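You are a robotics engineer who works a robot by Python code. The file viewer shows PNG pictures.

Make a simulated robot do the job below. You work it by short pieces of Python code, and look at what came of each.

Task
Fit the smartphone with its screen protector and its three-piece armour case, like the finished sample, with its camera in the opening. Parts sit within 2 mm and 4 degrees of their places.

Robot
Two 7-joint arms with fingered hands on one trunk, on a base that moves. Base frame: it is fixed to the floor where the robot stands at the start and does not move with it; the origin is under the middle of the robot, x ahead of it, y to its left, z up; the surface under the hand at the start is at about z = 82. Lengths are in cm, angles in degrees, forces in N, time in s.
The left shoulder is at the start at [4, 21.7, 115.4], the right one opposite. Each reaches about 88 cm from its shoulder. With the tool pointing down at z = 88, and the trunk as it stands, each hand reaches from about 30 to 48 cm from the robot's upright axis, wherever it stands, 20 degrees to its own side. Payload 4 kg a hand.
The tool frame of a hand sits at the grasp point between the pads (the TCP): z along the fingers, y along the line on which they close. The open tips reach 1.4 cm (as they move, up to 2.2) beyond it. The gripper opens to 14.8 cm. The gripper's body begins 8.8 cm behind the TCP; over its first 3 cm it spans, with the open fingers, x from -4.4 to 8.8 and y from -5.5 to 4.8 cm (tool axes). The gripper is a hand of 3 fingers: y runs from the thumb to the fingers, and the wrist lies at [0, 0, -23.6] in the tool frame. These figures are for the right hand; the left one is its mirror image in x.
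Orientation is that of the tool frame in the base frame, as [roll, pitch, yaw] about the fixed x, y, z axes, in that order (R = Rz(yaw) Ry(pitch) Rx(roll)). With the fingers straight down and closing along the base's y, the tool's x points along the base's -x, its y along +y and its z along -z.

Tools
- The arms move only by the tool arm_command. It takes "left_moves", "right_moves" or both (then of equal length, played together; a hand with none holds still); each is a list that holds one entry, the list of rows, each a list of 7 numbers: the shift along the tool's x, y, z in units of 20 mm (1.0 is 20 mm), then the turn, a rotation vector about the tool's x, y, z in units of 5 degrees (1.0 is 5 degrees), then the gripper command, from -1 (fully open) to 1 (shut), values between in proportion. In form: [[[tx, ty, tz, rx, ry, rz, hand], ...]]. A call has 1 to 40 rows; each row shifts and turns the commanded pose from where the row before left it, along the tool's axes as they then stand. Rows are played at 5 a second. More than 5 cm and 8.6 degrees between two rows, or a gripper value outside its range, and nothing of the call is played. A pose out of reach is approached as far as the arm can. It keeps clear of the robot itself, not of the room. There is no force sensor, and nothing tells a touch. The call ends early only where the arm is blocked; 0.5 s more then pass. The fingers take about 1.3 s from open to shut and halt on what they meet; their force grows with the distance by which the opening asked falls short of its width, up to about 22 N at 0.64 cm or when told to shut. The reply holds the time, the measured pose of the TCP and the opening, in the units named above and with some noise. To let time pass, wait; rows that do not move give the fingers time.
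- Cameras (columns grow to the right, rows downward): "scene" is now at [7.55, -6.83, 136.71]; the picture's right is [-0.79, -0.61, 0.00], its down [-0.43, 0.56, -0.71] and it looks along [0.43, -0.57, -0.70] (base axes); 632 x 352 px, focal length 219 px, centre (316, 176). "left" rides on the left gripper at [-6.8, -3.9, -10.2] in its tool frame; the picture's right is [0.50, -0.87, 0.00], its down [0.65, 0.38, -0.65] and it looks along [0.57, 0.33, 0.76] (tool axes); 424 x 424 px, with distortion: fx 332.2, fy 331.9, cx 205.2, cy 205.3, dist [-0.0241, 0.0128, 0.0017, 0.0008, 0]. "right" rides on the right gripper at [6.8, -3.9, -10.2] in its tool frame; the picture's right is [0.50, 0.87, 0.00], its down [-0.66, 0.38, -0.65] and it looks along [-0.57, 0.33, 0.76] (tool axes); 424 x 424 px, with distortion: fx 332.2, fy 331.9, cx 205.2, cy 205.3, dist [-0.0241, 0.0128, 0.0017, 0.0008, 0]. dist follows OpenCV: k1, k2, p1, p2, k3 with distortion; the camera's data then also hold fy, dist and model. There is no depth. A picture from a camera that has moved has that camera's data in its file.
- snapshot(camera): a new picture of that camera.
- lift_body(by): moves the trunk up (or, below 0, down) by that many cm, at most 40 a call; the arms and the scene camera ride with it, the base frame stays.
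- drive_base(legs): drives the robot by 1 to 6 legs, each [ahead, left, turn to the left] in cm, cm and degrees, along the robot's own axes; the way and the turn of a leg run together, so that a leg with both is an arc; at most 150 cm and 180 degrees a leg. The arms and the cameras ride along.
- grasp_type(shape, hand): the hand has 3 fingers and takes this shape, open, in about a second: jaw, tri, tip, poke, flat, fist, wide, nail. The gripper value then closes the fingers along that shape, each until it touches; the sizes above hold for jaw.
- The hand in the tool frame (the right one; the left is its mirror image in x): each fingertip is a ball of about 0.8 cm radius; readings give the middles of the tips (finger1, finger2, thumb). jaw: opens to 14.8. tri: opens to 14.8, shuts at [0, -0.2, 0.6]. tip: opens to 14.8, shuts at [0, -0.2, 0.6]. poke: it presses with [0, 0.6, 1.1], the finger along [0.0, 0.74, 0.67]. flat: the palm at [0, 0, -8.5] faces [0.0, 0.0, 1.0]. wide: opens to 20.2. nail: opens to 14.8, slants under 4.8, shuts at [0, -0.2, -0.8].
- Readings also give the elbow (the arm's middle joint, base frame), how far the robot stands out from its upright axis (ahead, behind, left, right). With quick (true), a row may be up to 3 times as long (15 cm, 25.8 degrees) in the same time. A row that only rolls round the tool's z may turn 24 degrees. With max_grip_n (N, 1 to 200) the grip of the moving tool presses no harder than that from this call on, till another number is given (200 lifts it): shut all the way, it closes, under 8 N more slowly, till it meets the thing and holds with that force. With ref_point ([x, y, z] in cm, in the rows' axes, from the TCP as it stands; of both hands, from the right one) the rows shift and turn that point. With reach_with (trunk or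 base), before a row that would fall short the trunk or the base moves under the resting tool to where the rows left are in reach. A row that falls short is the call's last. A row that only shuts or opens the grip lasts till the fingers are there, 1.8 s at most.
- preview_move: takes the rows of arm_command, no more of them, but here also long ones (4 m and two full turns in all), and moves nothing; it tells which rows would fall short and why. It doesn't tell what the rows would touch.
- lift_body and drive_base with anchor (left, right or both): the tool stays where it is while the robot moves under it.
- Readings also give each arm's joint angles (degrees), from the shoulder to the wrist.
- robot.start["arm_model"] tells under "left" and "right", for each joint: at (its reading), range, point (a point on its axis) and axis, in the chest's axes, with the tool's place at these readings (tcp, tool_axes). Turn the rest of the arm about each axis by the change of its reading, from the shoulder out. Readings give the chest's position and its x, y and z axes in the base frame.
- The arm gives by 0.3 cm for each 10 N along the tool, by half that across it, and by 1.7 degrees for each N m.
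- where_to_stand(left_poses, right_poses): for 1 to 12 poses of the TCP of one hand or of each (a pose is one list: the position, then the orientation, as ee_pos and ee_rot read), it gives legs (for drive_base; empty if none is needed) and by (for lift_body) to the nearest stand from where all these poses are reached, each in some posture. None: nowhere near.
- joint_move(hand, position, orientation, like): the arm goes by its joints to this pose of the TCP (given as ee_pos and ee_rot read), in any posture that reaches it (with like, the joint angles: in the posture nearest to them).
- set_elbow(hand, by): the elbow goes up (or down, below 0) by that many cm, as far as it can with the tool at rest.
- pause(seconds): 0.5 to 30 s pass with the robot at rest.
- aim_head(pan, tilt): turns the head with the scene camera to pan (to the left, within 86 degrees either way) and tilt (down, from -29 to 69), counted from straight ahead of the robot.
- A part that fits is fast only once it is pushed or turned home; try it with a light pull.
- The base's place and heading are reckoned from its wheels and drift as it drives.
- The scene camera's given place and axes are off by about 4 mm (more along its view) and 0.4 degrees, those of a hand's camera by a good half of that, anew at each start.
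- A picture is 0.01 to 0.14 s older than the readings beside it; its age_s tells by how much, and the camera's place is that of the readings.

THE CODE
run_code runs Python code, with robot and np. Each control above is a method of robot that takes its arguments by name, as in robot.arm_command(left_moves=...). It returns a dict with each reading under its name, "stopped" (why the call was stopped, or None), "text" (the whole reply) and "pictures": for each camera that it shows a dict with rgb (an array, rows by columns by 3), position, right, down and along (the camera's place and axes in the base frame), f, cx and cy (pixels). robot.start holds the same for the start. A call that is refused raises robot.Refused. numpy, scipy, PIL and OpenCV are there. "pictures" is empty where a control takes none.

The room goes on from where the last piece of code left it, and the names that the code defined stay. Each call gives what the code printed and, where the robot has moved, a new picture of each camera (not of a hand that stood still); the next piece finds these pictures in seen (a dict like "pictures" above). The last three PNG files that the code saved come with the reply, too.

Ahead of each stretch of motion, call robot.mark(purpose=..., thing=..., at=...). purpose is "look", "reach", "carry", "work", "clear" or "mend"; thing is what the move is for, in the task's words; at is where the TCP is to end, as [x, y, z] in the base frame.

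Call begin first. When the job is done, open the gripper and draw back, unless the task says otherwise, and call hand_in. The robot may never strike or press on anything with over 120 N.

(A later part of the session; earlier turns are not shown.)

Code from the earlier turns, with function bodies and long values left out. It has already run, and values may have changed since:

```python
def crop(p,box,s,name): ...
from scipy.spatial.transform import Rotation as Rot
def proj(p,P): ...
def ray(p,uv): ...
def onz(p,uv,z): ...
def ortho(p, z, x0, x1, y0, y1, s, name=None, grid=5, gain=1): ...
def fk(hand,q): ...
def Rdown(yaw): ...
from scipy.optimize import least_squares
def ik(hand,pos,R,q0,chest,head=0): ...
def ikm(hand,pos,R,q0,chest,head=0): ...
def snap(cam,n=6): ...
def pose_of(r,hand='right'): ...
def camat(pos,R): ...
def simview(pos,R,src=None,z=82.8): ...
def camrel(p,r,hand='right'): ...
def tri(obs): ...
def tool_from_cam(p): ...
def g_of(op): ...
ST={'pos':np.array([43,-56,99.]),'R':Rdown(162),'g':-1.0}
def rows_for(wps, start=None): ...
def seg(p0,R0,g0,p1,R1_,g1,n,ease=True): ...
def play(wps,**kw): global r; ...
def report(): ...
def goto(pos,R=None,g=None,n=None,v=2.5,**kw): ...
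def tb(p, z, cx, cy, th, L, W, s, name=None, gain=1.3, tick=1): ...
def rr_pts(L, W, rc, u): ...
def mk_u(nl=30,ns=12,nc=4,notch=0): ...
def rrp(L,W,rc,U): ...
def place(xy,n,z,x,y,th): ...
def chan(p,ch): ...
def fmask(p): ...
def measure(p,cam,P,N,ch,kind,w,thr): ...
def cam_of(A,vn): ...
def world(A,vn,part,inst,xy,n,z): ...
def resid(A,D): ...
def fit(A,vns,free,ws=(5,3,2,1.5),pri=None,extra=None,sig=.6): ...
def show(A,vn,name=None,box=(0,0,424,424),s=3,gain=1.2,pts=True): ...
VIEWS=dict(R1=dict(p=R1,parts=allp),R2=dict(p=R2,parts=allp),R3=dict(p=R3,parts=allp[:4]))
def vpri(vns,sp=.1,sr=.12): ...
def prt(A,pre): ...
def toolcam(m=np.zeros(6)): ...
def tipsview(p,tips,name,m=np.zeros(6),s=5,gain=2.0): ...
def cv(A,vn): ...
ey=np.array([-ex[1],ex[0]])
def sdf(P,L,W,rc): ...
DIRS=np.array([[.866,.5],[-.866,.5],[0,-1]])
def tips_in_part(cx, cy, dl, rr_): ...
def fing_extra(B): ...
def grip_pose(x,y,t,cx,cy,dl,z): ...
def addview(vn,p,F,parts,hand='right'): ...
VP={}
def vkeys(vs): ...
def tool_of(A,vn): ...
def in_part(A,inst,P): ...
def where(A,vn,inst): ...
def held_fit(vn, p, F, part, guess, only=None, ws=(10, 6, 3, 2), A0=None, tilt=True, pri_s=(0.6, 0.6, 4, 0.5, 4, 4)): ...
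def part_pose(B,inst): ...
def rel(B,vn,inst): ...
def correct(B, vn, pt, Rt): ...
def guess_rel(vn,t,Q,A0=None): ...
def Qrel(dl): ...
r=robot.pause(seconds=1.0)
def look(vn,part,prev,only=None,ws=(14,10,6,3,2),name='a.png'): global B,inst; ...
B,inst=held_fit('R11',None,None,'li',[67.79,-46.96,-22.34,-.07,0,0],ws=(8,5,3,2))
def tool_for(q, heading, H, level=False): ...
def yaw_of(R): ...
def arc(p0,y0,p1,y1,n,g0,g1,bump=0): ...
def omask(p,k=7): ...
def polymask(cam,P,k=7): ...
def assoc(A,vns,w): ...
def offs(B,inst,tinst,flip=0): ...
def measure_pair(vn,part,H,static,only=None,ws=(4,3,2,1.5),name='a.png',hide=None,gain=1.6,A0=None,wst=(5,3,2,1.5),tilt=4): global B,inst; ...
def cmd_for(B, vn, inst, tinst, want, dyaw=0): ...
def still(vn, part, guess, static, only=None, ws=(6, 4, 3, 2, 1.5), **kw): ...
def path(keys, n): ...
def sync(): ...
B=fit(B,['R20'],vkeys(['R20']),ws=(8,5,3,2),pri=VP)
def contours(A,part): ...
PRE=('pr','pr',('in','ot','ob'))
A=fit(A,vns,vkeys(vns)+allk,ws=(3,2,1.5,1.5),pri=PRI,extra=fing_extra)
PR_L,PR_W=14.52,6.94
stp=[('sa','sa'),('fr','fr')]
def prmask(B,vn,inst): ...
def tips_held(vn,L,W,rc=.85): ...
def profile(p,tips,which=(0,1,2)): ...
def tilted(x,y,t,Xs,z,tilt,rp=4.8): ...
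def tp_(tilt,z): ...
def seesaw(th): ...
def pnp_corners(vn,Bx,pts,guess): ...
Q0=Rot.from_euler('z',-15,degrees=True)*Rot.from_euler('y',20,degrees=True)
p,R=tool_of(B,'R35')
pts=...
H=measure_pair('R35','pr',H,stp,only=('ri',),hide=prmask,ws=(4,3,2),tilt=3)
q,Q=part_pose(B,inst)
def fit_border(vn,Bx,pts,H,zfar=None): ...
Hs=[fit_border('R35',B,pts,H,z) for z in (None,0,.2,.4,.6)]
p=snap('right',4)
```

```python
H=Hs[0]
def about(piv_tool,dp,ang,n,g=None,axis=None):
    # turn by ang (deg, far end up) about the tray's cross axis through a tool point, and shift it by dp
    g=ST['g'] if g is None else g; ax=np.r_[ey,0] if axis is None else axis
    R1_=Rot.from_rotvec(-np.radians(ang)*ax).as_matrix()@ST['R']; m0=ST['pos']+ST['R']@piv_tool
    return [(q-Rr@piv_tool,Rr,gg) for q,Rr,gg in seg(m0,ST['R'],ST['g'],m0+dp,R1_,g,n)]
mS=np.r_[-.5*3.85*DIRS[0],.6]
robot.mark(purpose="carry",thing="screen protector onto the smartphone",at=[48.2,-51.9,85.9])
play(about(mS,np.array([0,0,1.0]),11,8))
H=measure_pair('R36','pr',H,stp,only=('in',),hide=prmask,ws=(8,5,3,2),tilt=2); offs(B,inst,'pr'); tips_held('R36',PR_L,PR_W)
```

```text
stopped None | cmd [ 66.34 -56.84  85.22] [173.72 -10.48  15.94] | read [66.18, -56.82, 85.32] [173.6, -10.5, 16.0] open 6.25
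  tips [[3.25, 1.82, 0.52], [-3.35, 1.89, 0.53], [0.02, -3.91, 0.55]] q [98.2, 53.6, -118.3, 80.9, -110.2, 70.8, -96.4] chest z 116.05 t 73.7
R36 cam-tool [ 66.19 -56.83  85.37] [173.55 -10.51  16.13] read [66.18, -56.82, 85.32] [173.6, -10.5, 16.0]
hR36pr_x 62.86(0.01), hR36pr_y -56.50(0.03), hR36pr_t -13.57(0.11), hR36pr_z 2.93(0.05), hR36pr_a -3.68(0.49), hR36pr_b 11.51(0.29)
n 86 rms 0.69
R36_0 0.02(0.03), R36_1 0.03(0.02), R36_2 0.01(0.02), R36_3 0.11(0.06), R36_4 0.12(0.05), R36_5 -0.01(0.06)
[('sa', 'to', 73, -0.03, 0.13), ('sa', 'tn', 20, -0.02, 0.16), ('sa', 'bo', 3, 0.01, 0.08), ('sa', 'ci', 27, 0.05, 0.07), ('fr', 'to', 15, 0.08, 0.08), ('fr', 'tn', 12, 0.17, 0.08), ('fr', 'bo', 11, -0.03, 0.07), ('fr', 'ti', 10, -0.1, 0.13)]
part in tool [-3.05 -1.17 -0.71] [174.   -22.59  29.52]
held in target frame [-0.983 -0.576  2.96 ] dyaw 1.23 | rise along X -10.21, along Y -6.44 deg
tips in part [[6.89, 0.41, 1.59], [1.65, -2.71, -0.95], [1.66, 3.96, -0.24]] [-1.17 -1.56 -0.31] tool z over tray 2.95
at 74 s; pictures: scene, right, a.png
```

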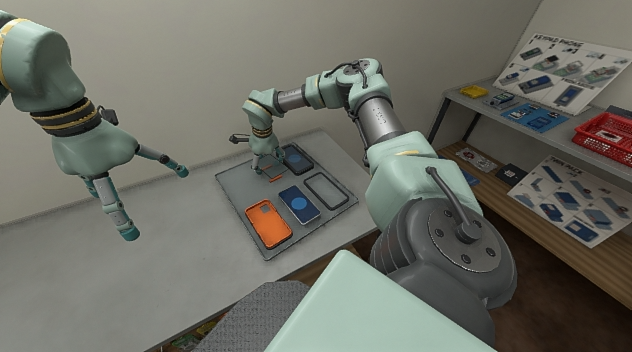

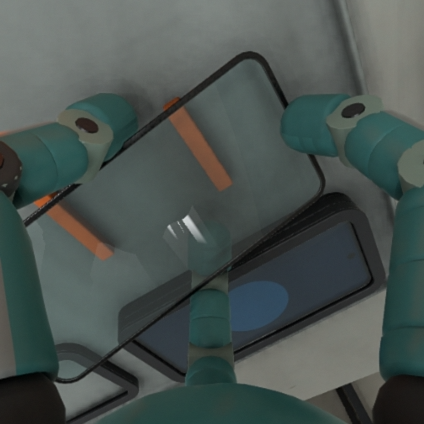

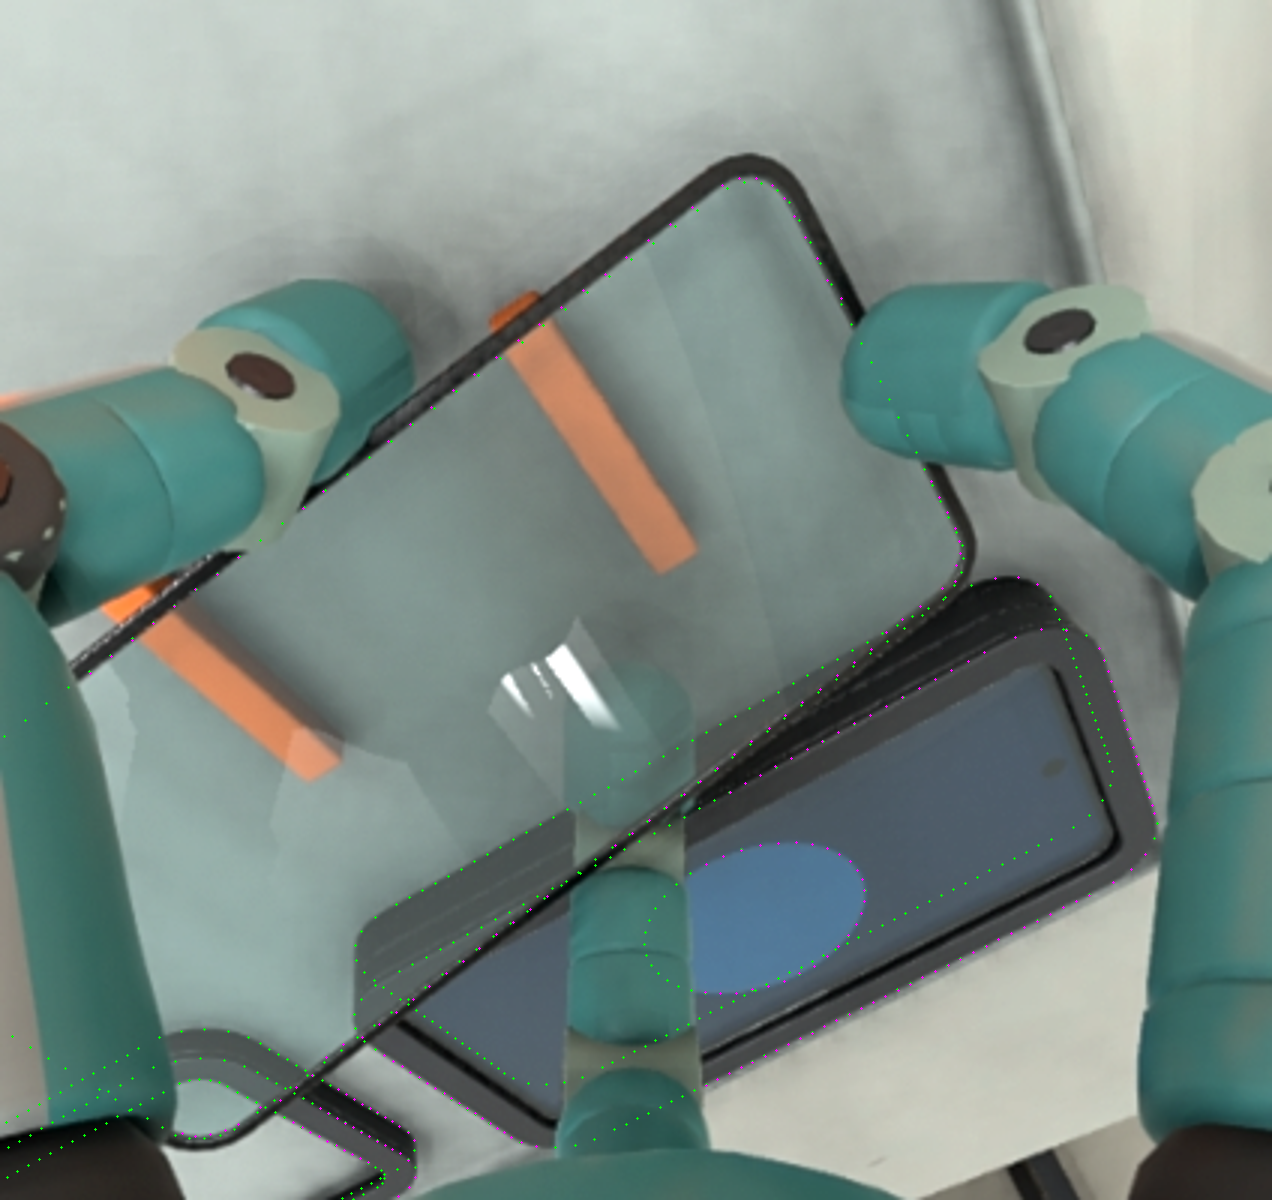

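```python
H36=H
tips0=np.array(r['right_fingertips']); t3=tips0[0]; mS=(tips0[1]+tips0[2])/2
far_t=H[0]+H[1]@np.array([7.26,0,.6]); print('far edge in tool',far_t.round(2),'third tip',t3)
PHZ=A['ph_h']; e1=np.r_[np.cos(np.radians(A['ph_t'])),np.sin(np.radians(A['ph_t'])),0]; e2=np.array([-e1[1],e1[0],0]); phc=np.array([A['ph_x'],A['ph_y'],A['zt']])
def place_pose(tilt,h3,dyaw=2.0,Xf=7.03):
    R=Rot.from_euler('z',dyaw,degrees=True).as_matrix()@Rot.from_rotvec(-np.radians(tilt)*e2).as_matrix()@Rdown(A['ph_t']+30)
    R0=Rot.from_euler('z',dyaw,degrees=True).as_matrix()@Rot.from_rotvec(np.radians(1.3)*e2).as_matrix()@Rdown(A['ph_t']+30)
    c3=phc+Xf*e1+R0@(t3-far_t); c3[2]=A['zt']+PHZ+h3
    return c3-R@t3,R
for tilt,h3 in ((8,2.6),(-1.3,.86)):
    gp,gR=place_pose(tilt,h3); print(in_part(A,'ph',gp+tips0@gR.T).round(2).tolist(),in_part(A,'ph',gp+gR@far_t).round(2))
gp,gR=place_pose(8,2.6); bias=np.array([.05,0,-.07]); cp=gp+bias
up=ST['pos']+[0,0,1.3]
W=seg(ST['pos'],ST['R'],ST['g'],up,ST['R'],ST['g'],3,ease=False)+seg(up,ST['R'],ST['g'],cp,gR,ST['g'],18)
print(robot.preview_move(right_moves=[rows_for(W)])['text'])
robot.mark(purpose="carry",thing="screen protector onto the smartphone",at=[float(cp[0]),float(cp[1]),85.4])
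play(W)
stq=[('ph','ph',('sc','ci')),('fr','fr')]
nomask=lambda B,vn,inst:None
H=measure_pair('R37','pr',H,stq,only=('in',),hide=nomask,ws=(5,3,2),tilt=1); offs(B,inst,'ph'); tips_held('R37',PR_L,PR_W)
p,R=tool_of(B,'R37'); print('tips over phone',in_part(A,'ph',p+tips0@R.T).round(2).tolist(),'true-cmd',(p-ST['pos']).round(2))
```

```text
far edge in tool [3.01 2.19 1.53] third tip [3.25 1.82 0.52]
[[7.06, 0.45, 4.08], [1.55, -3.11, 3.28], [1.34, 3.59, 3.27]] [[7.19 0.01 3.08]]
[[7.06, 0.45, 2.34], [1.5, -3.11, 2.46], [1.28, 3.59, 2.44]] [[ 7.03 -0.    1.33]]
every row is in reach
right fingertips at the last pose, as now bent (base frame): [[52.7, -52.6, 86.6], [46.4, -54.5, 85.8], [47.9, -48.0, 85.7]]
stopped None | cmd [ 48.97 -51.76  86.43] [175.98  -6.92  16.97] | read [48.93, -51.85, 86.51] [175.8, -7.0, 16.8] open 6.15
  tips [[3.22, 1.89, 0.55], [-3.24, 1.91, 0.47], [0.01, -3.87, 0.52]] q [107.2, 70.8, -123.6, 122.5, -126.2, 81.9, -76.4] chest z 116.08 t 78.5
R37 cam-tool [ 48.94 -51.77  86.64] [175.81  -6.84  16.67] read [48.93, -51.85, 86.51] [175.8, -7.0, 16.8]
hR37pr_x 45.61(0.01), hR37pr_y -51.45(0.03), hR37pr_t -13.11(0.11), hR37pr_z 4.60(0.03), hR37pr_a -0.94(0.35), hR37pr_b 15.42(0.25)
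n 78 rms 0.62
R37_0 -0.05(0.02), R37_1 0.03(0.01), R37_2 -0.14(0.02), R37_3 -0.00(0.05), R37_4 -0.06(0.05), R37_5 0.03(0.04)
[('ph', 'sc', 69, -0.21, 0.19), ('ph', 'ci', 23, 0.0, 0.11), ('fr', 'to', 76, 0.1, 0.13), ('fr', 'tn', 30, 0.09, 0.12), ('fr', 'bo', 37, 0.05, 0.12), ('fr', 'ti', 31, -0.04, 0.29)]
part in tool [-3.   -1.24 -0.91] [175.62 -22.87  30.13]
held in target frame [-0.022 -0.242  4.531] dyaw 1.54 | rise along X -14.49, along Y -4.85 deg
tips in part [[6.97, 0.38, 1.39], [1.83, -2.76, -0.95], [1.7, 3.85, -0.53]] [-1.09 -1.51 -0.42] tool z over tray 4.08
tips over phone [[7.04, 0.44, 4.09], [1.52, -3.09, 3.29], [1.34, 3.62, 3.26]] true-cmd [-0.07  0.02  0.07]
at 78 s; pictures: scene, right, a.png
```

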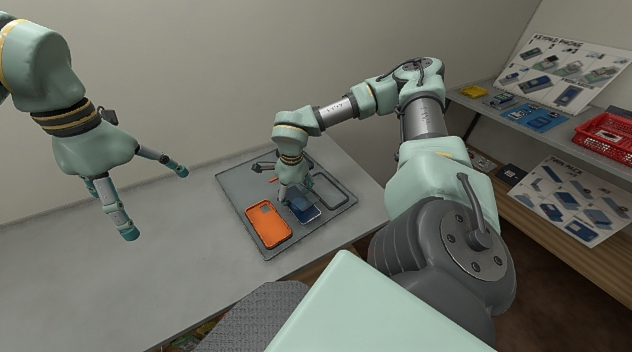

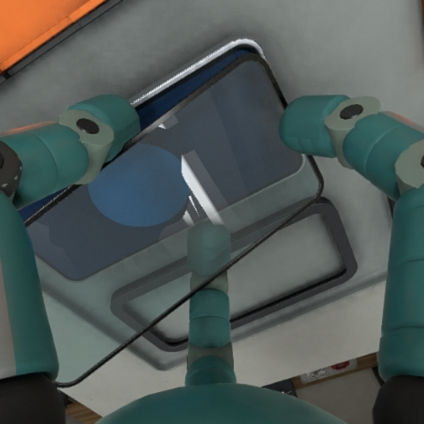

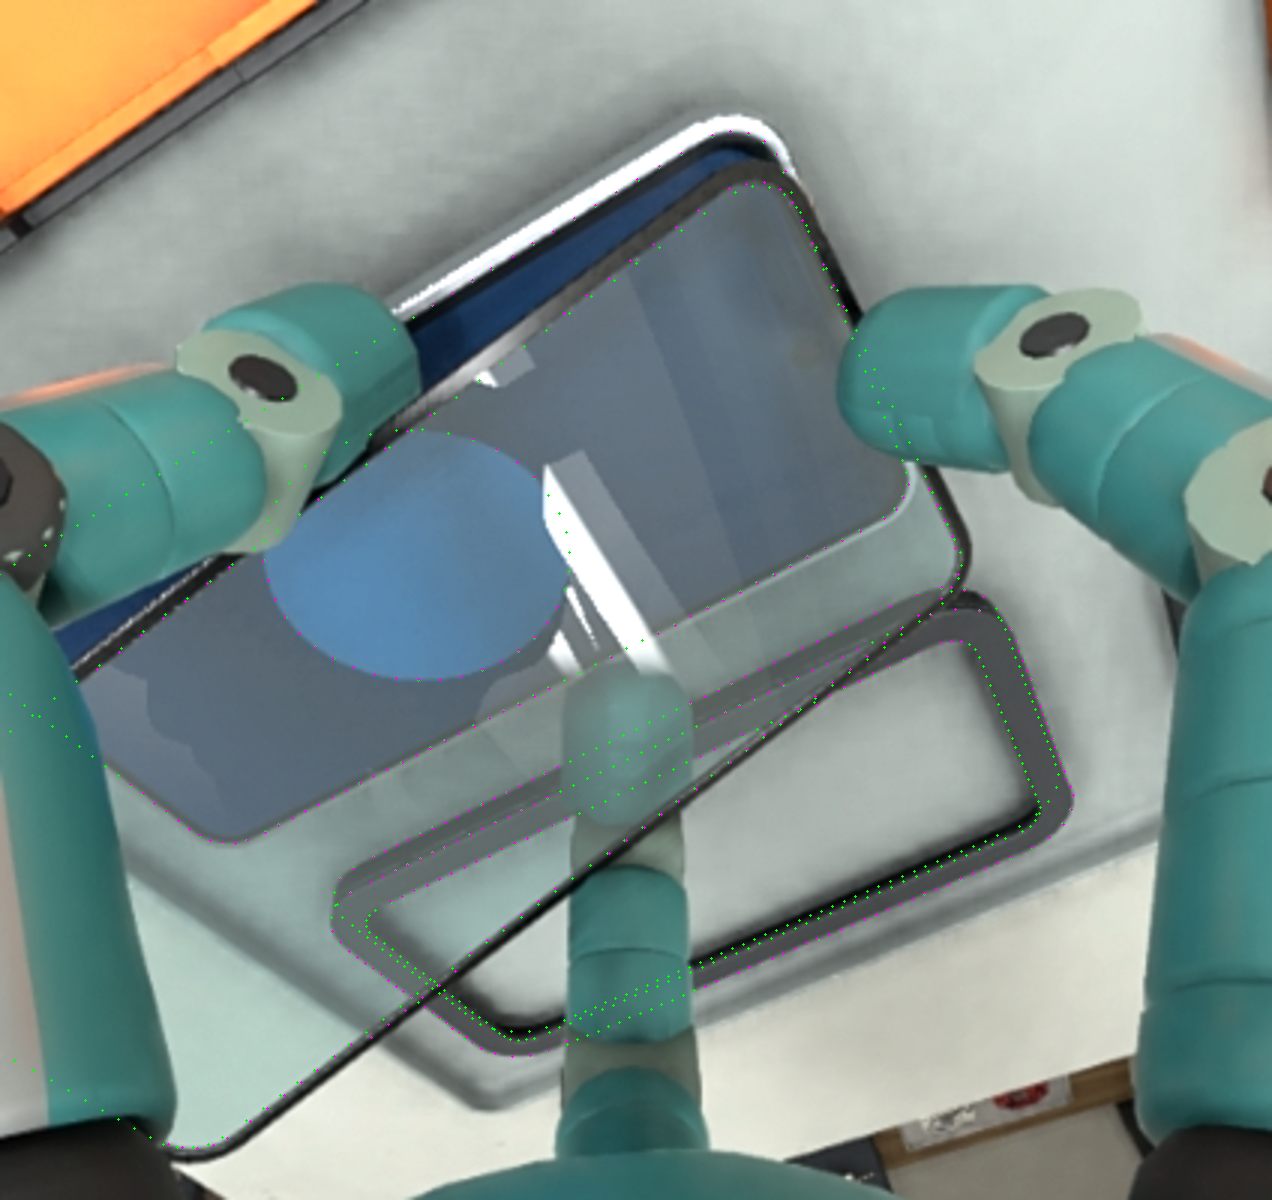

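```python
bias=ST['pos']-p
Zb=Rot.from_rotvec([0,0,np.radians(yaw_of(ST['R'])-yaw_of(R))]).as_matrix()
W=[]
for tilt,h3 in ((6.5,2.35),(4.5,2.05),(2.5,1.75),(.8,1.5),(-.4,1.3),(-1,1.12),(-1.3,.98),(-1.3,.88)):
    gp,gR=place_pose(tilt,h3,dyaw=1.7,Xf=7.05); W.append((gp+bias+[0,0,-.03]-.05*e2,Zb@gR,ST['g']))
play(W)
H=measure_pair('R38','pr',H,[('fr','fr'),('ph','ph',('ci',))],only=('in',),hide=nomask,ws=(8,5,3,2),tilt=2); offs(B,inst,'ph'); tips_held('R38',PR_L,PR_W)
p,R=tool_of(B,'R38'); print('tips over phone',in_part(A,'ph',p+np.array(r['right_fingertips'])@R.T).round(2).tolist(),'true-cmd',(p-ST['pos']).round(2))
q,Q=part_pose(B,inst); print('corners',in_part(B,'ph',q+np.array([[7.26,3,.6],[7.26,-3,.6],[-7.26,3,.6],[-7.26,-3,.6]])@Q.T).round(2).tolist())
```

```text
stopped None | cmd [ 49.05 -51.83  85.29] [-179.35    1.13   16.7 ] | read [49.01, -51.83, 85.6] [-179.4, 1.2, 16.8] open 5.79
  tips [[3.08, 1.8, 0.64], [-3.35, 1.91, 0.58], [0.08, -3.66, 0.62]] q [105.4, 66.7, -123.3, 113.5, -115.3, 83.7, -85.7] chest z 116.09 t 80.6
R38 cam-tool [ 49.11 -51.79  85.66] [-179.34    1.15   16.63] read [49.01, -51.83, 85.6] [-179.4, 1.2, 16.8]
hR38pr_x 45.88(0.01), hR38pr_y -51.50(0.03), hR38pr_t -12.96(0.13), hR38pr_z 4.32(0.04), hR38pr_a 5.62(0.33), hR38pr_b 27.27(0.27)
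n 82 rms 0.85
R38_0 -0.08(0.02), R38_1 0.03(0.02), R38_2 -0.12(0.02), R38_3 0.02(0.05), R38_4 -0.04(0.04), R38_5 0.03(0.04)
[('fr', 'to', 76, -0.01, 0.09), ('fr', 'tn', 33, -0.0, 0.13), ('fr', 'bo', 36, 0.01, 0.25), ('fr', 'ti', 33, -0.09, 0.09), ('ph', 'ci', 31, -0.16, 0.2)]
part in tool [-2.98 -1.23 -1.04] [179.34 -26.5   29.83]
held in target frame [ 0.261 -0.238  4.228] dyaw 2.12 | rise along X -26.68, along Y -1.58 deg
tips in part [[6.8, 0.39, 1.52], [1.84, -2.89, -0.93], [2.02, 3.65, -0.8]] [-1.26 -1.38 -0.62] tool z over tray 3.12
tips over phone [[6.96, 0.4, 2.4], [1.57, -3.1, 2.58], [1.53, 3.45, 2.54]] true-cmd [-0.01  0.07  0.25]
corners [[6.84, 2.99, 1.34], [7.08, -3.0, 1.4], [-6.0, 2.56, 8.11], [-5.76, -3.44, 8.17]]
at 81 s; pictures: scene, right, a.png
```

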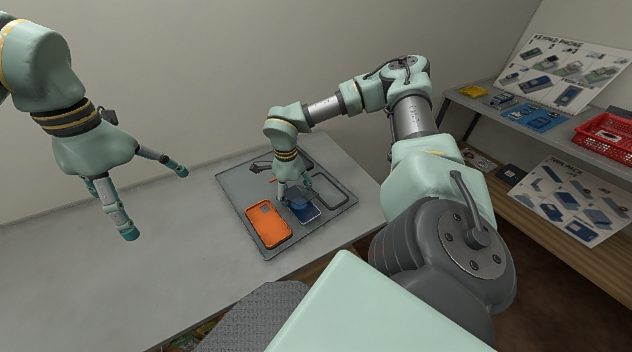

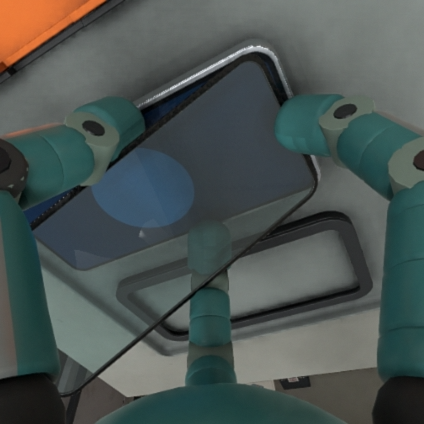

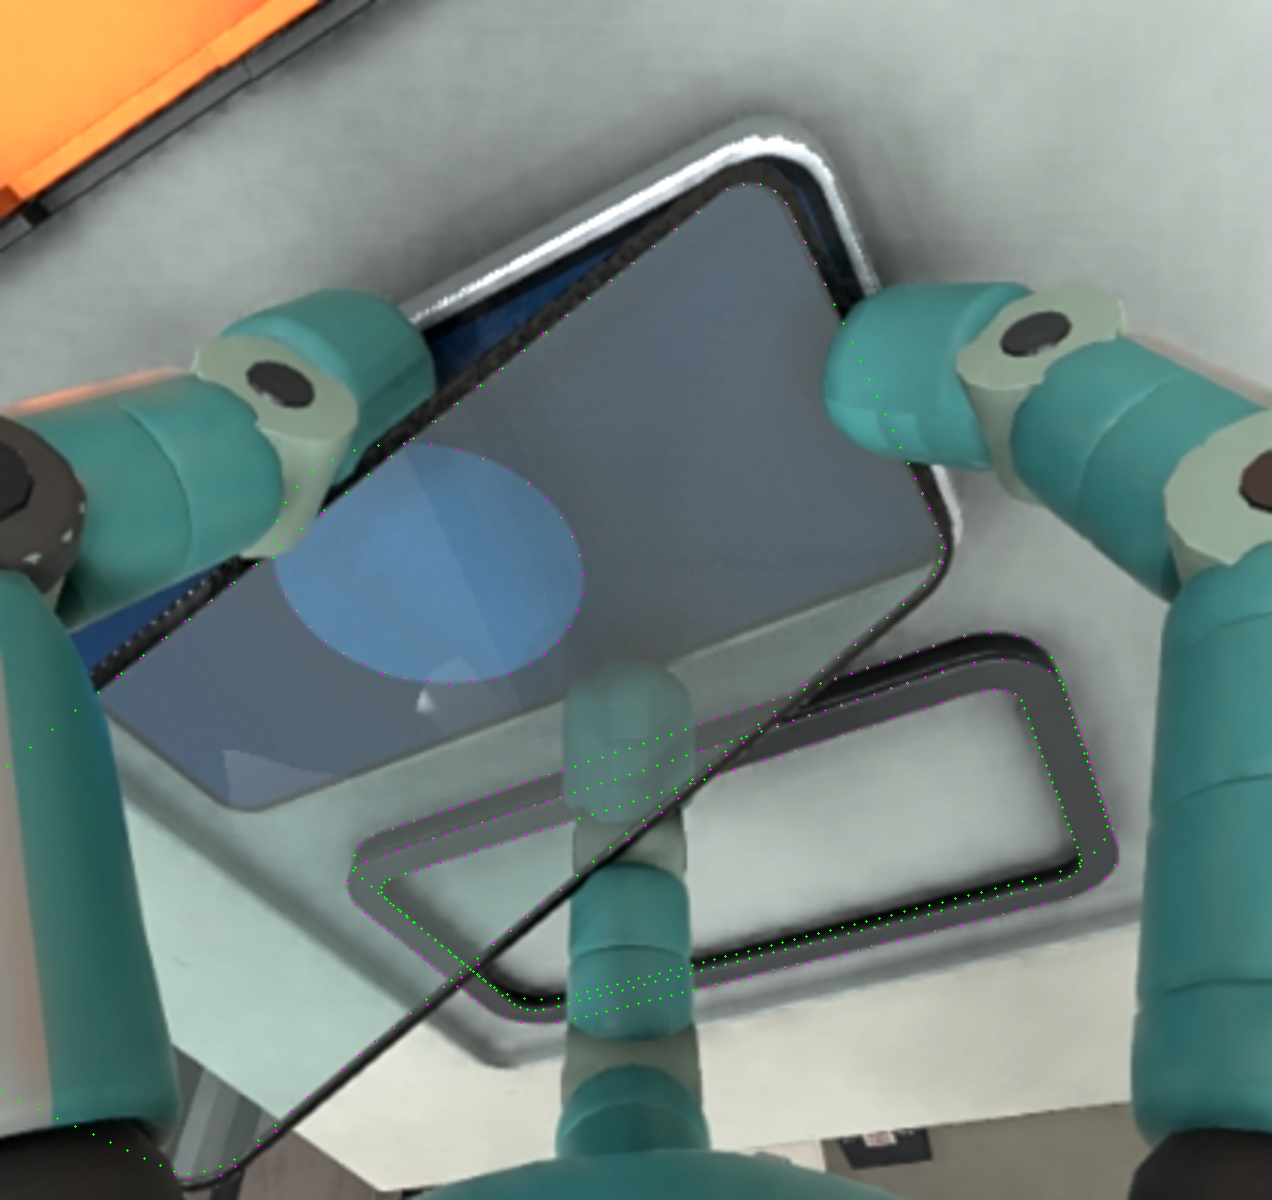

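```python
r0=3.6; t3c=np.r_[r0*DIRS[0],.6]; c3=ST['pos']+ST['R']@t3c+[0,0,.08]; R00=ST['R']
rs=np.linspace(3.8,5.2,8); W=[]
for rr_ in rs:
    ra=min(rr_+.08,5.2); drop=np.interp(ra,[4.0,4.2,4.4,4.6,4.8,5.0],[0,.06,.15,.27,.43,.5])
    Rr=Rot.from_rotvec(-np.arcsin(drop/(1.5*ra))*e2).as_matrix()@R00
    W.append((c3-Rr@np.r_[ra*DIRS[0],.6],Rr,g_of(2*rr_-1.55)))
W.append(W[-1])
robot.mark(purpose="carry",thing="screen protector onto the smartphone",at=[float(v) for v in W[-1][0]])
play(W)
addview('R39',snap('right',8),r,[])
crop(np.clip(VIEWS['R39']['p']['rgb']*1.6,0,255).astype(np.uint8),(0,0,424,400),3,'a.png')
```

```text
stopped None | cmd [ 47.46 -51.45  85.07] [178.7   -1.99  16.71] | read [47.31, -51.45, 85.28] [178.8, -2.1, 16.7] open 8.88
  tips [[4.57, 2.62, 0.51], [-4.58, 2.6, 0.61], [0.03, -5.32, 0.59]] q [105.4, 69.9, -123.7, 120.6, -121.8, 82.7, -79.5] chest z 116.08 t 82.8
R39 cam-tool [ 47.36 -51.18  85.4 ] [178.73  -2.1   16.74] read [47.31, -51.45, 85.28] [178.8, -2.1, 16.7]
at 83 s; pictures: scene, right, a.png
```

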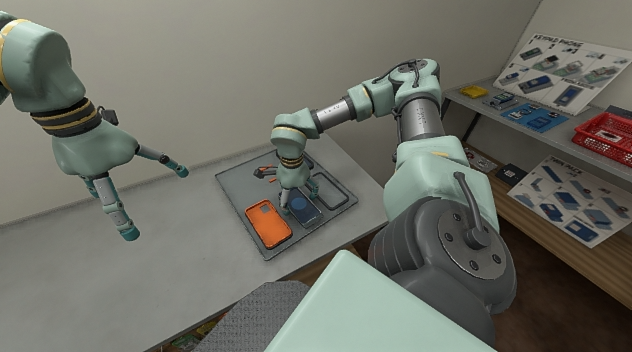

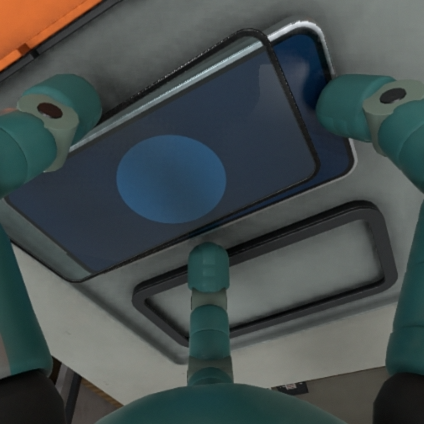

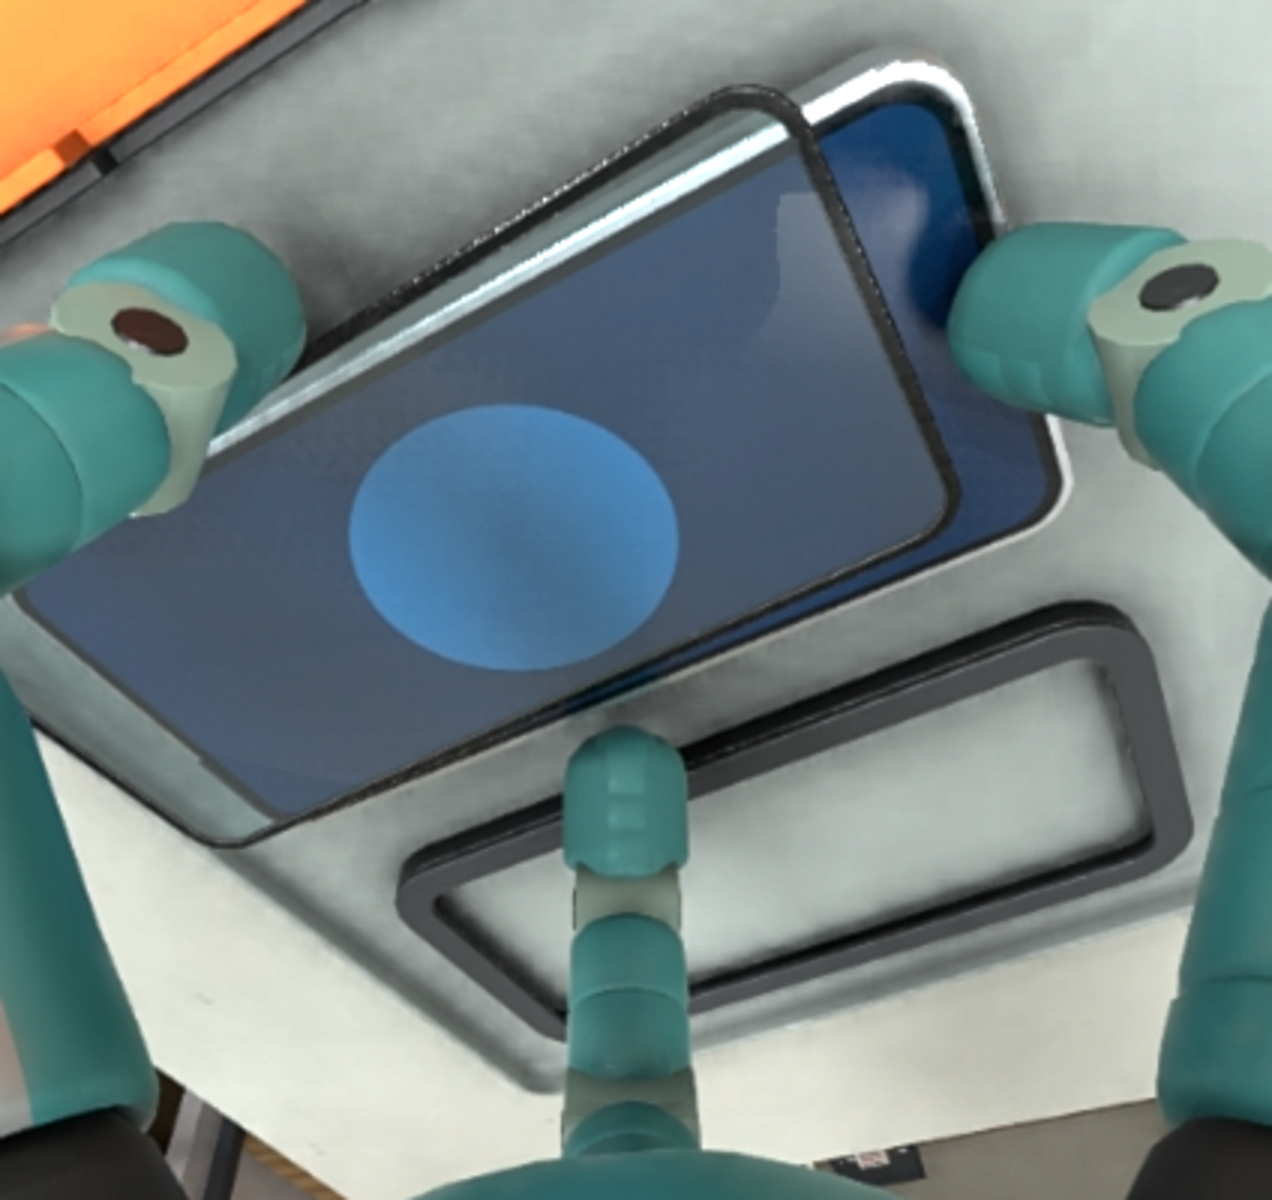

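```python
def cleanup(B,keep=()):
    return {k:v for k,v in B.items() if not k.startswith('h') or k.split('_')[0] in keep}
def both(vn,g_pr,g_ph,static=(('fr','fr'),),ws=(6,4,3,2,1.5),name='a.png',phonly=('sc','ci'),pronly=('in',),zpr=None,gain=1.6):
    # protector lying on the phone: free x,y,heading of both; camera pose from the still parts
    global B
    B=dict(A); V=VIEWS[vn]; V['hide']={}
    for k in vkeys([vn]): B.setdefault(k,VP[k][0])
    V['parts']=list(static); B=fit(B,[vn],vkeys([vn]),ws=(5,3,2),pri=VP)
    B.update(P_x=g_ph[0],P_y=g_ph[1],P_t=g_ph[2],P_z=g_ph[3] if len(g_ph)>3 else 0.)
    t=np.radians(g_ph[2]); B.update(G_x=g_ph[0]+g_pr[0]*np.cos(t)-g_pr[1]*np.sin(t),G_y=g_ph[1]+g_pr[0]*np.sin(t)+g_pr[1]*np.cos(t),G_t=g_ph[2]+g_pr[2],G_z=B['P_z']+(A['ph_h']-.6 if zpr is None else zpr))
    V['parts']=list(static)+[('ph','P',phonly),('pr','G',pronly)]
    B=fit(B,[vn],vkeys([vn])+['P_x','P_y','P_t','G_x','G_y','G_t'],ws=ws,pri=VP)
    print([(e[2],e[4],len(x),round(float(np.mean(x)),2),round(float(np.std(x)),2)) for e,x in zip(B['_D'],resid(B,B['_D']))])
    prt(B,'P_'); print('glass on phone',in_part(B,'P',[B['G_x'],B['G_y'],0])[0,:2].round(3),'dyaw %.2f'%(B['G_t']-B['P_t']))
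    p,R=tool_of(B,vn); print('tips over phone',in_part(B,'P',p+np.array(V['F']['right_fingertips'])@R.T).round(2).tolist(),'true-cmd',(p-ST['pos']).round(2))
    if name: show(B,vn,name,(0,0,424,400),3,gain=gain)
both('R39',(-1.6,.35,4),(A['ph_x'],A['ph_y'],A['ph_t']),ws=(10,7,5,3,2,1.5),pronly=('in','ot','ob'))
```

```text
[('fr', 'to', 79, 0.04, 0.07), ('fr', 'tn', 35, -0.01, 0.11), ('fr', 'bo', 36, 0.15, 0.09), ('fr', 'ti', 32, -0.14, 0.06), ('P', 'sc', 104, -0.26, 0.18), ('P', 'ci', 40, -0.03, 0.2), ('G', 'in', 99, 0.01, 0.26), ('G', 'ot', 70, 0.55, 0.57), ('G', 'ob', 14, 0.03, 0.19)]
P_x 45.69(0.01), P_y -51.15(0.01), P_t -15.37(0.09), P_z 0.00(0.00)
glass on phone [-1.552  0.448] dyaw 1.90
tips over phone [[6.98, 0.46, 2.54], [-0.78, -4.38, 2.11], [-1.07, 4.78, 2.12]] true-cmd [-0.07  0.1   0.18]
at 83 s; pictures: a.png
```

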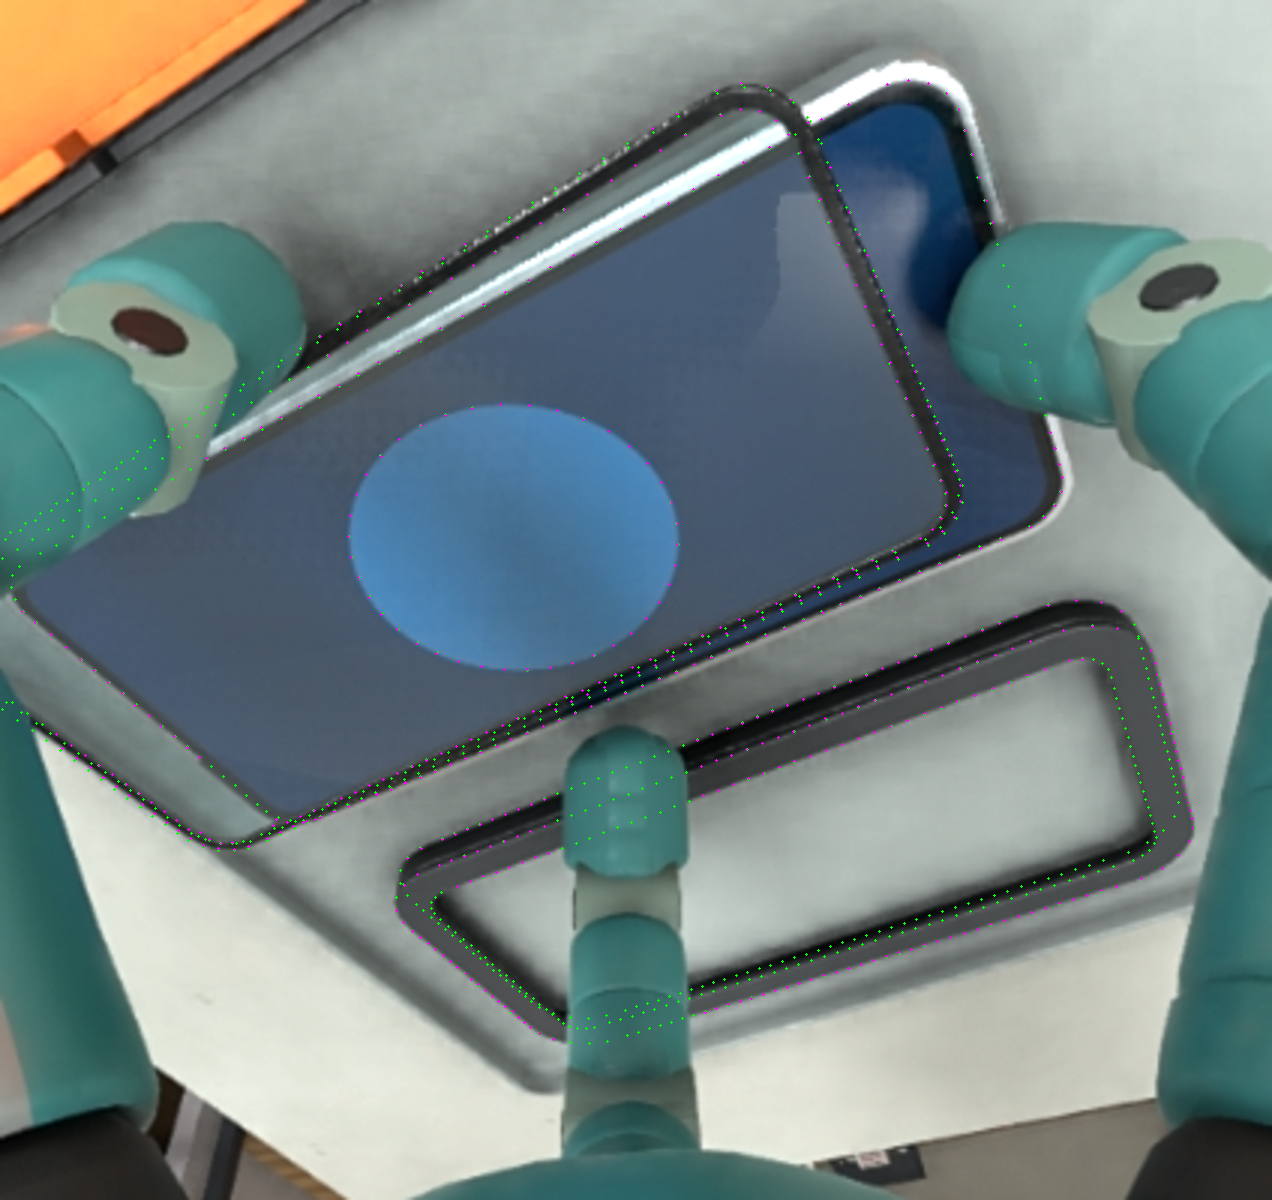

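```python
PH=[B['P_x'],B['P_y'],B['P_t']]
def php(X,Y,zc,rot,ph=None):
    # level hand over the phone: centre at (X,Y), tip centres zc above the tray, finger 1 at angle rot from the phone's length
    x,y,t=ph or PH; a=np.radians(t)
    return np.array([x+X*np.cos(a)-Y*np.sin(a),y+X*np.sin(a)+Y*np.cos(a),A['zt']+zc+.58]),Rdown(t+30+rot)
BI=np.array([.06,-.04,-.08]); g=g_of(2*6.45-1.5)
gp,gR=php(-1.0,5.28-3.225,1.70,30)
up0=ST['pos']+[0,0,1.1]; top=gp+BI+[0,0,1.7]
W=seg(ST['pos'],ST['R'],ST['g'],up0,ST['R'],ST['g'],2,ease=False)+seg(up0,ST['R'],ST['g'],top,gR,g,6)+seg(top,gR,g,gp+BI,gR,g,4)
robot.mark(purpose="work",thing="screen protector, squared on the smartphone",at=[float(v) for v in gp])
play(W); sync()
addview('R40',snap('right',8),r,[])
both('R40',(-1.55,.45,1.9),PH,ws=(8,5,3,2,1.5),pronly=('in','ot','ob'))
```

```text
stopped None | cmd [ 45.33 -48.94  84.62] [180.     0.    44.63] | read [45.29, -48.92, 84.75] [-179.7, 0.1, 44.3] open 11.16
  tips [[5.61, 3.15, 0.53], [-5.59, 3.23, 0.58], [-0.06, -6.52, 0.5]] q [103.2, 68.8, -121.4, 124.6, -121.9, 85.1, -103.2] chest z 115.57 t 85.7
R40 cam-tool [ 45.19 -48.76  84.82] [-1.7977e+02  8.0000e-02  4.4390e+01] read [45.29, -48.92, 84.75] [-179.7, 0.1, 44.3]
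[('fr', 'to', 78, 0.15, 0.09), ('fr', 'tn', 36, -0.02, 0.13), ('fr', 'bo', 37, 0.2, 0.07), ('fr', 'ti', 33, -0.11, 0.07), ('P', 'sc', 123, -0.16, 0.19), ('P', 'ci', 40, 0.02, 0.22), ('G', 'in', 101, -0.05, 0.75), ('G', 'ot', 59, 0.09, 0.46), ('G', 'ob', 21, -0.07, 0.68)]
P_x 45.67(0.02), P_y -51.15(0.01), P_t -15.45(0.08), P_z 0.00(0.00)
glass on phone [-1.555  0.311] dyaw -0.04
tips over phone [[4.5, 5.3, 1.86], [-1.07, -4.42, 1.84], [-6.71, 5.27, 1.94]] true-cmd [-0.12  0.04  0.21]
at 86 s; pictures: scene, right, a.png
```

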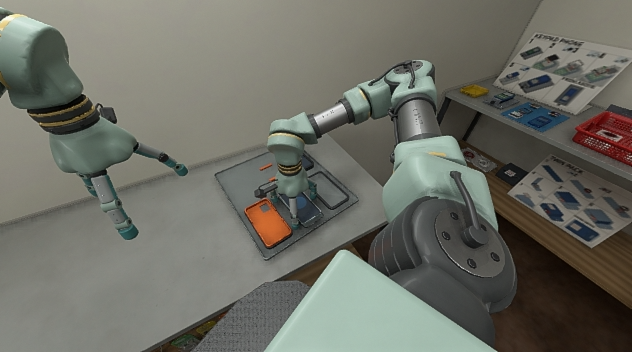

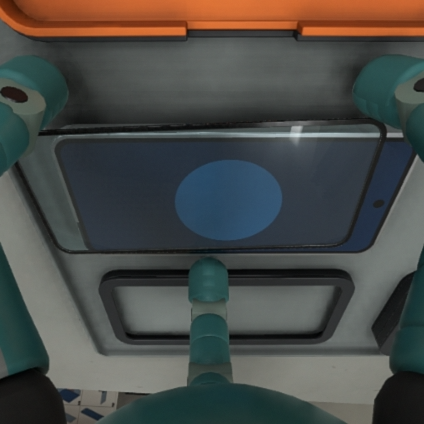

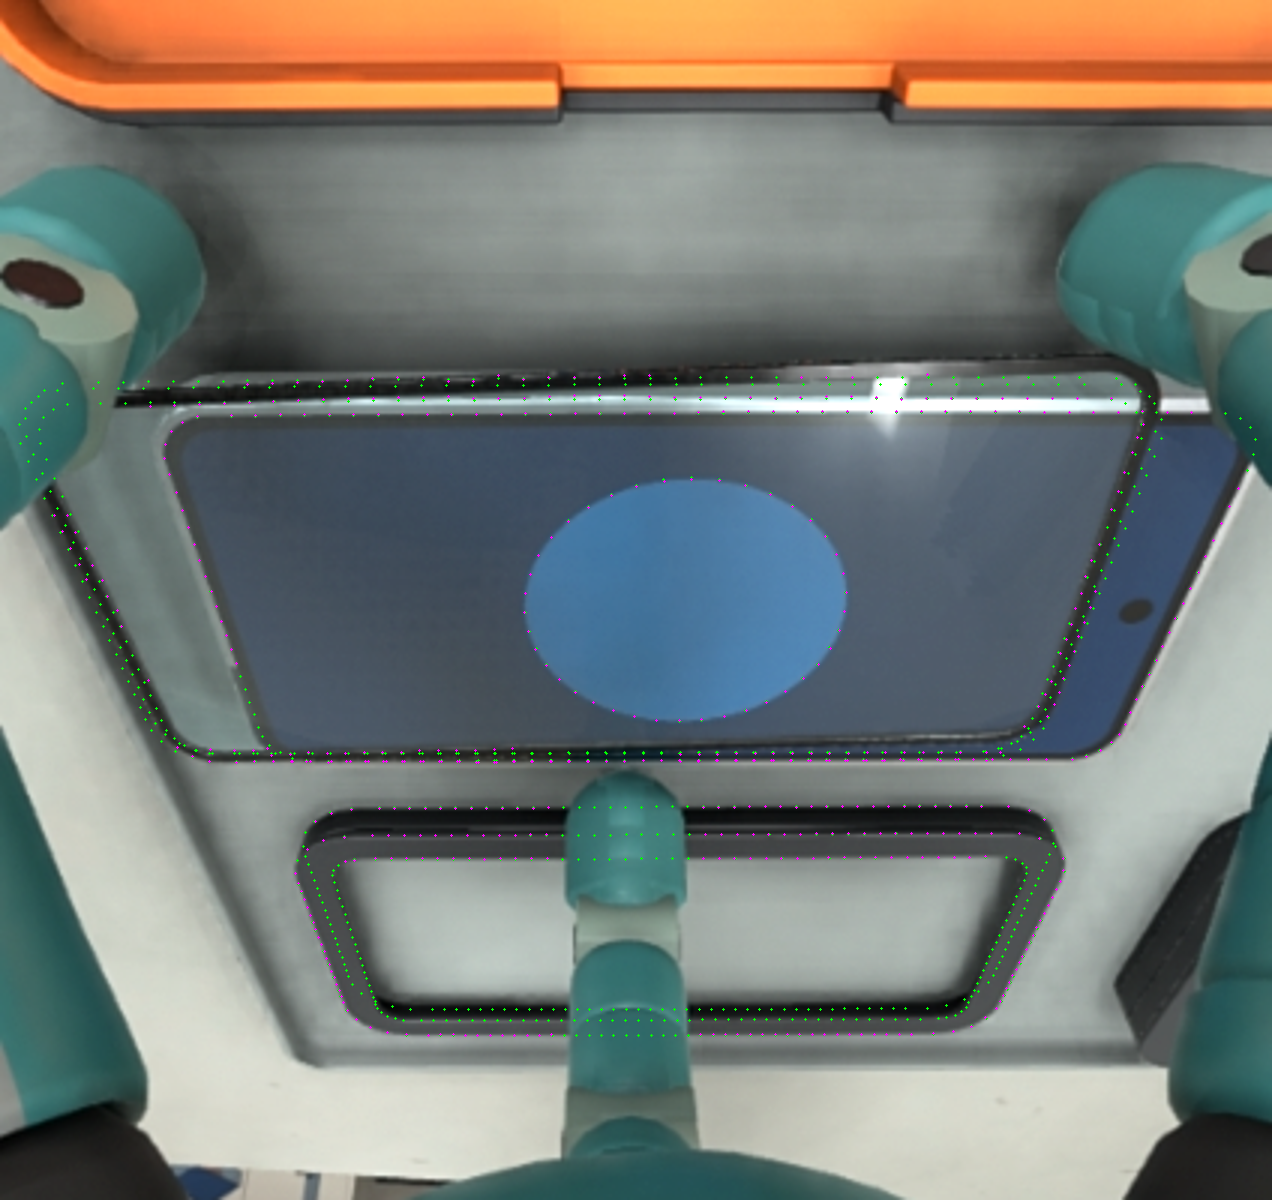

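```python
p=snap('right',6); crop(p,(0,0,424,424),2.5,'a.png')
s=snap('scene',6); crop(s,(200,60,440,260),4,'b.png')
```

```text
at 86 s; pictures: a.png, b.png
```

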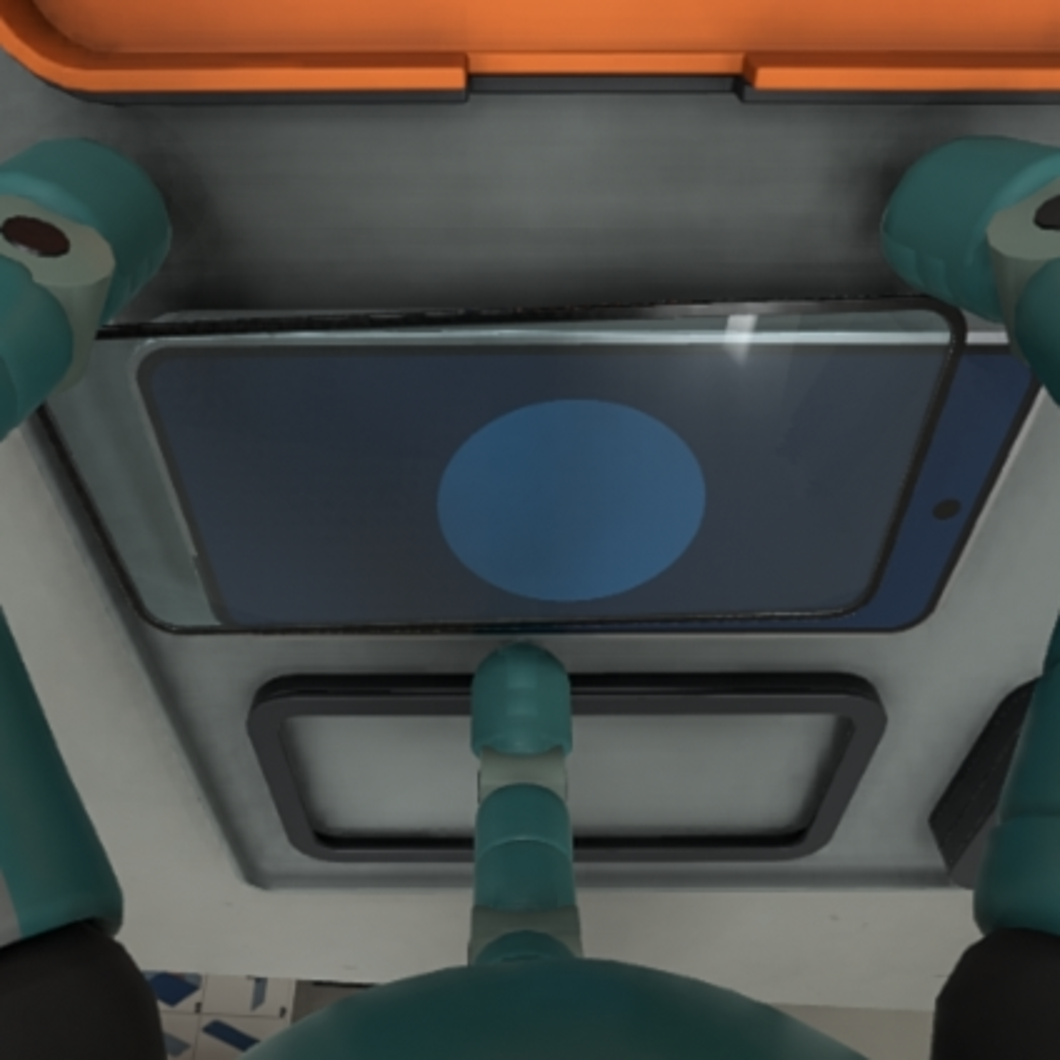

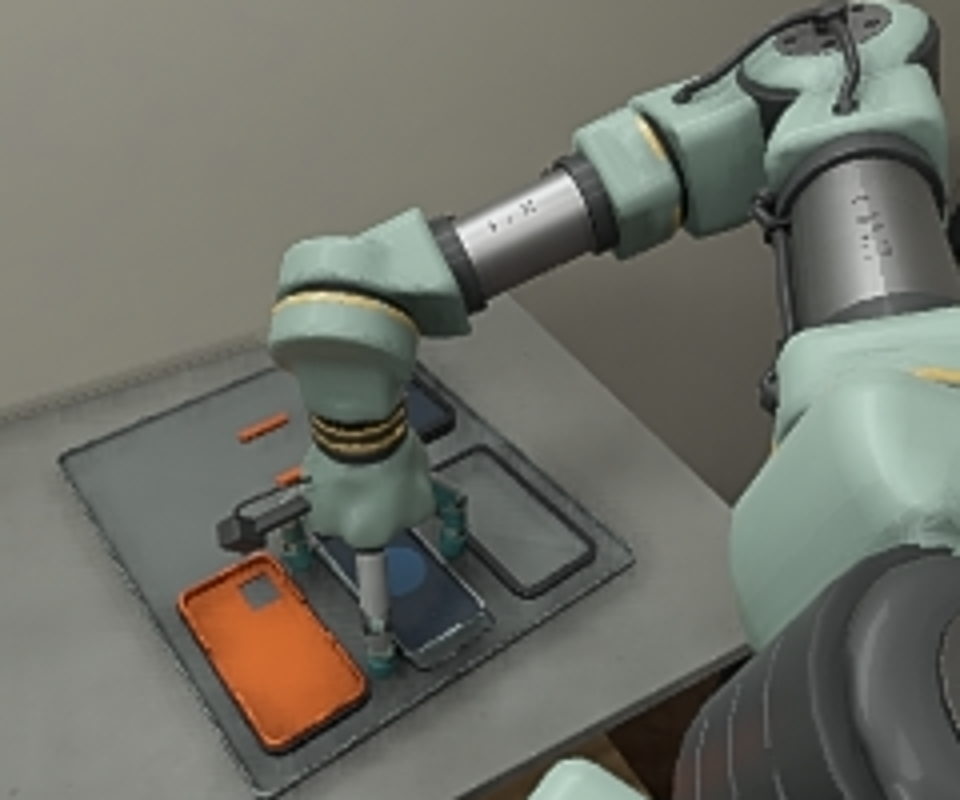

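```python
p0=ST['pos'].copy()
t=np.radians(PH[2]); e1=np.array([np.cos(t),np.sin(t),0]); e2=np.array([-np.sin(t),np.cos(t),0])
tgt=p0-e2*1.0+[0,0,-.17]
robot.mark(purpose='work',thing='screen protector, squared on the smartphone',at=tgt.tolist())
W=seg(p0,ST['R'],ST['g'],p0-e2*.25+[0,0,-.17],ST['R'],ST['g'],2)+seg(p0-e2*.25+[0,0,-.17],ST['R'],ST['g'],tgt,ST['R'],ST['g'],5)
play(W)
addview('R41',snap('right',8),r,[])
both('R41',(-1.55,0.05,0.),PH,ws=(5,4,3,2,1.5))
```

```text
stopped None | cmd [ 45.06 -49.91  84.45] [180.     0.    44.63] | read [44.95, -49.95, 84.68] [-179.7, 0.1, 44.3] open 11.16
  tips [[5.61, 3.15, 0.53], [-5.59, 3.23, 0.58], [-0.06, -6.52, 0.5]] q [103.4, 70.2, -121.7, 124.2, -121.9, 85.2, -105.0] chest z 115.57 t 87.8
R41 cam-tool [ 45.11 -49.78  84.66] [-1.7987e+02  1.0000e-01  4.4300e+01] read [44.95, -49.95, 84.68] [-179.7, 0.1, 44.3]
[('fr', 'to', 79, 0.02, 0.1), ('fr', 'tn', 36, -0.17, 0.21), ('fr', 'bo', 38, 0.09, 0.13), ('fr', 'ti', 33, 0.02, 0.07), ('P', 'sc', 59, -0.23, 0.64), ('P', 'ci', 40, -0.04, 0.15), ('G', 'in', 109, 0.14, 0.34)]
P_x 45.66(0.01), P_y -51.15(0.01), P_t -15.31(0.16), P_z 0.00(0.00)
glass on phone [-1.559  0.121] dyaw -0.75
tips over phone [[4.62, 4.38, 1.72], [-0.98, -5.32, 1.7], [-6.59, 4.38, 1.79]] true-cmd [-0.    0.1   0.24]
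at 88 s; pictures: scene, right, a.png
```

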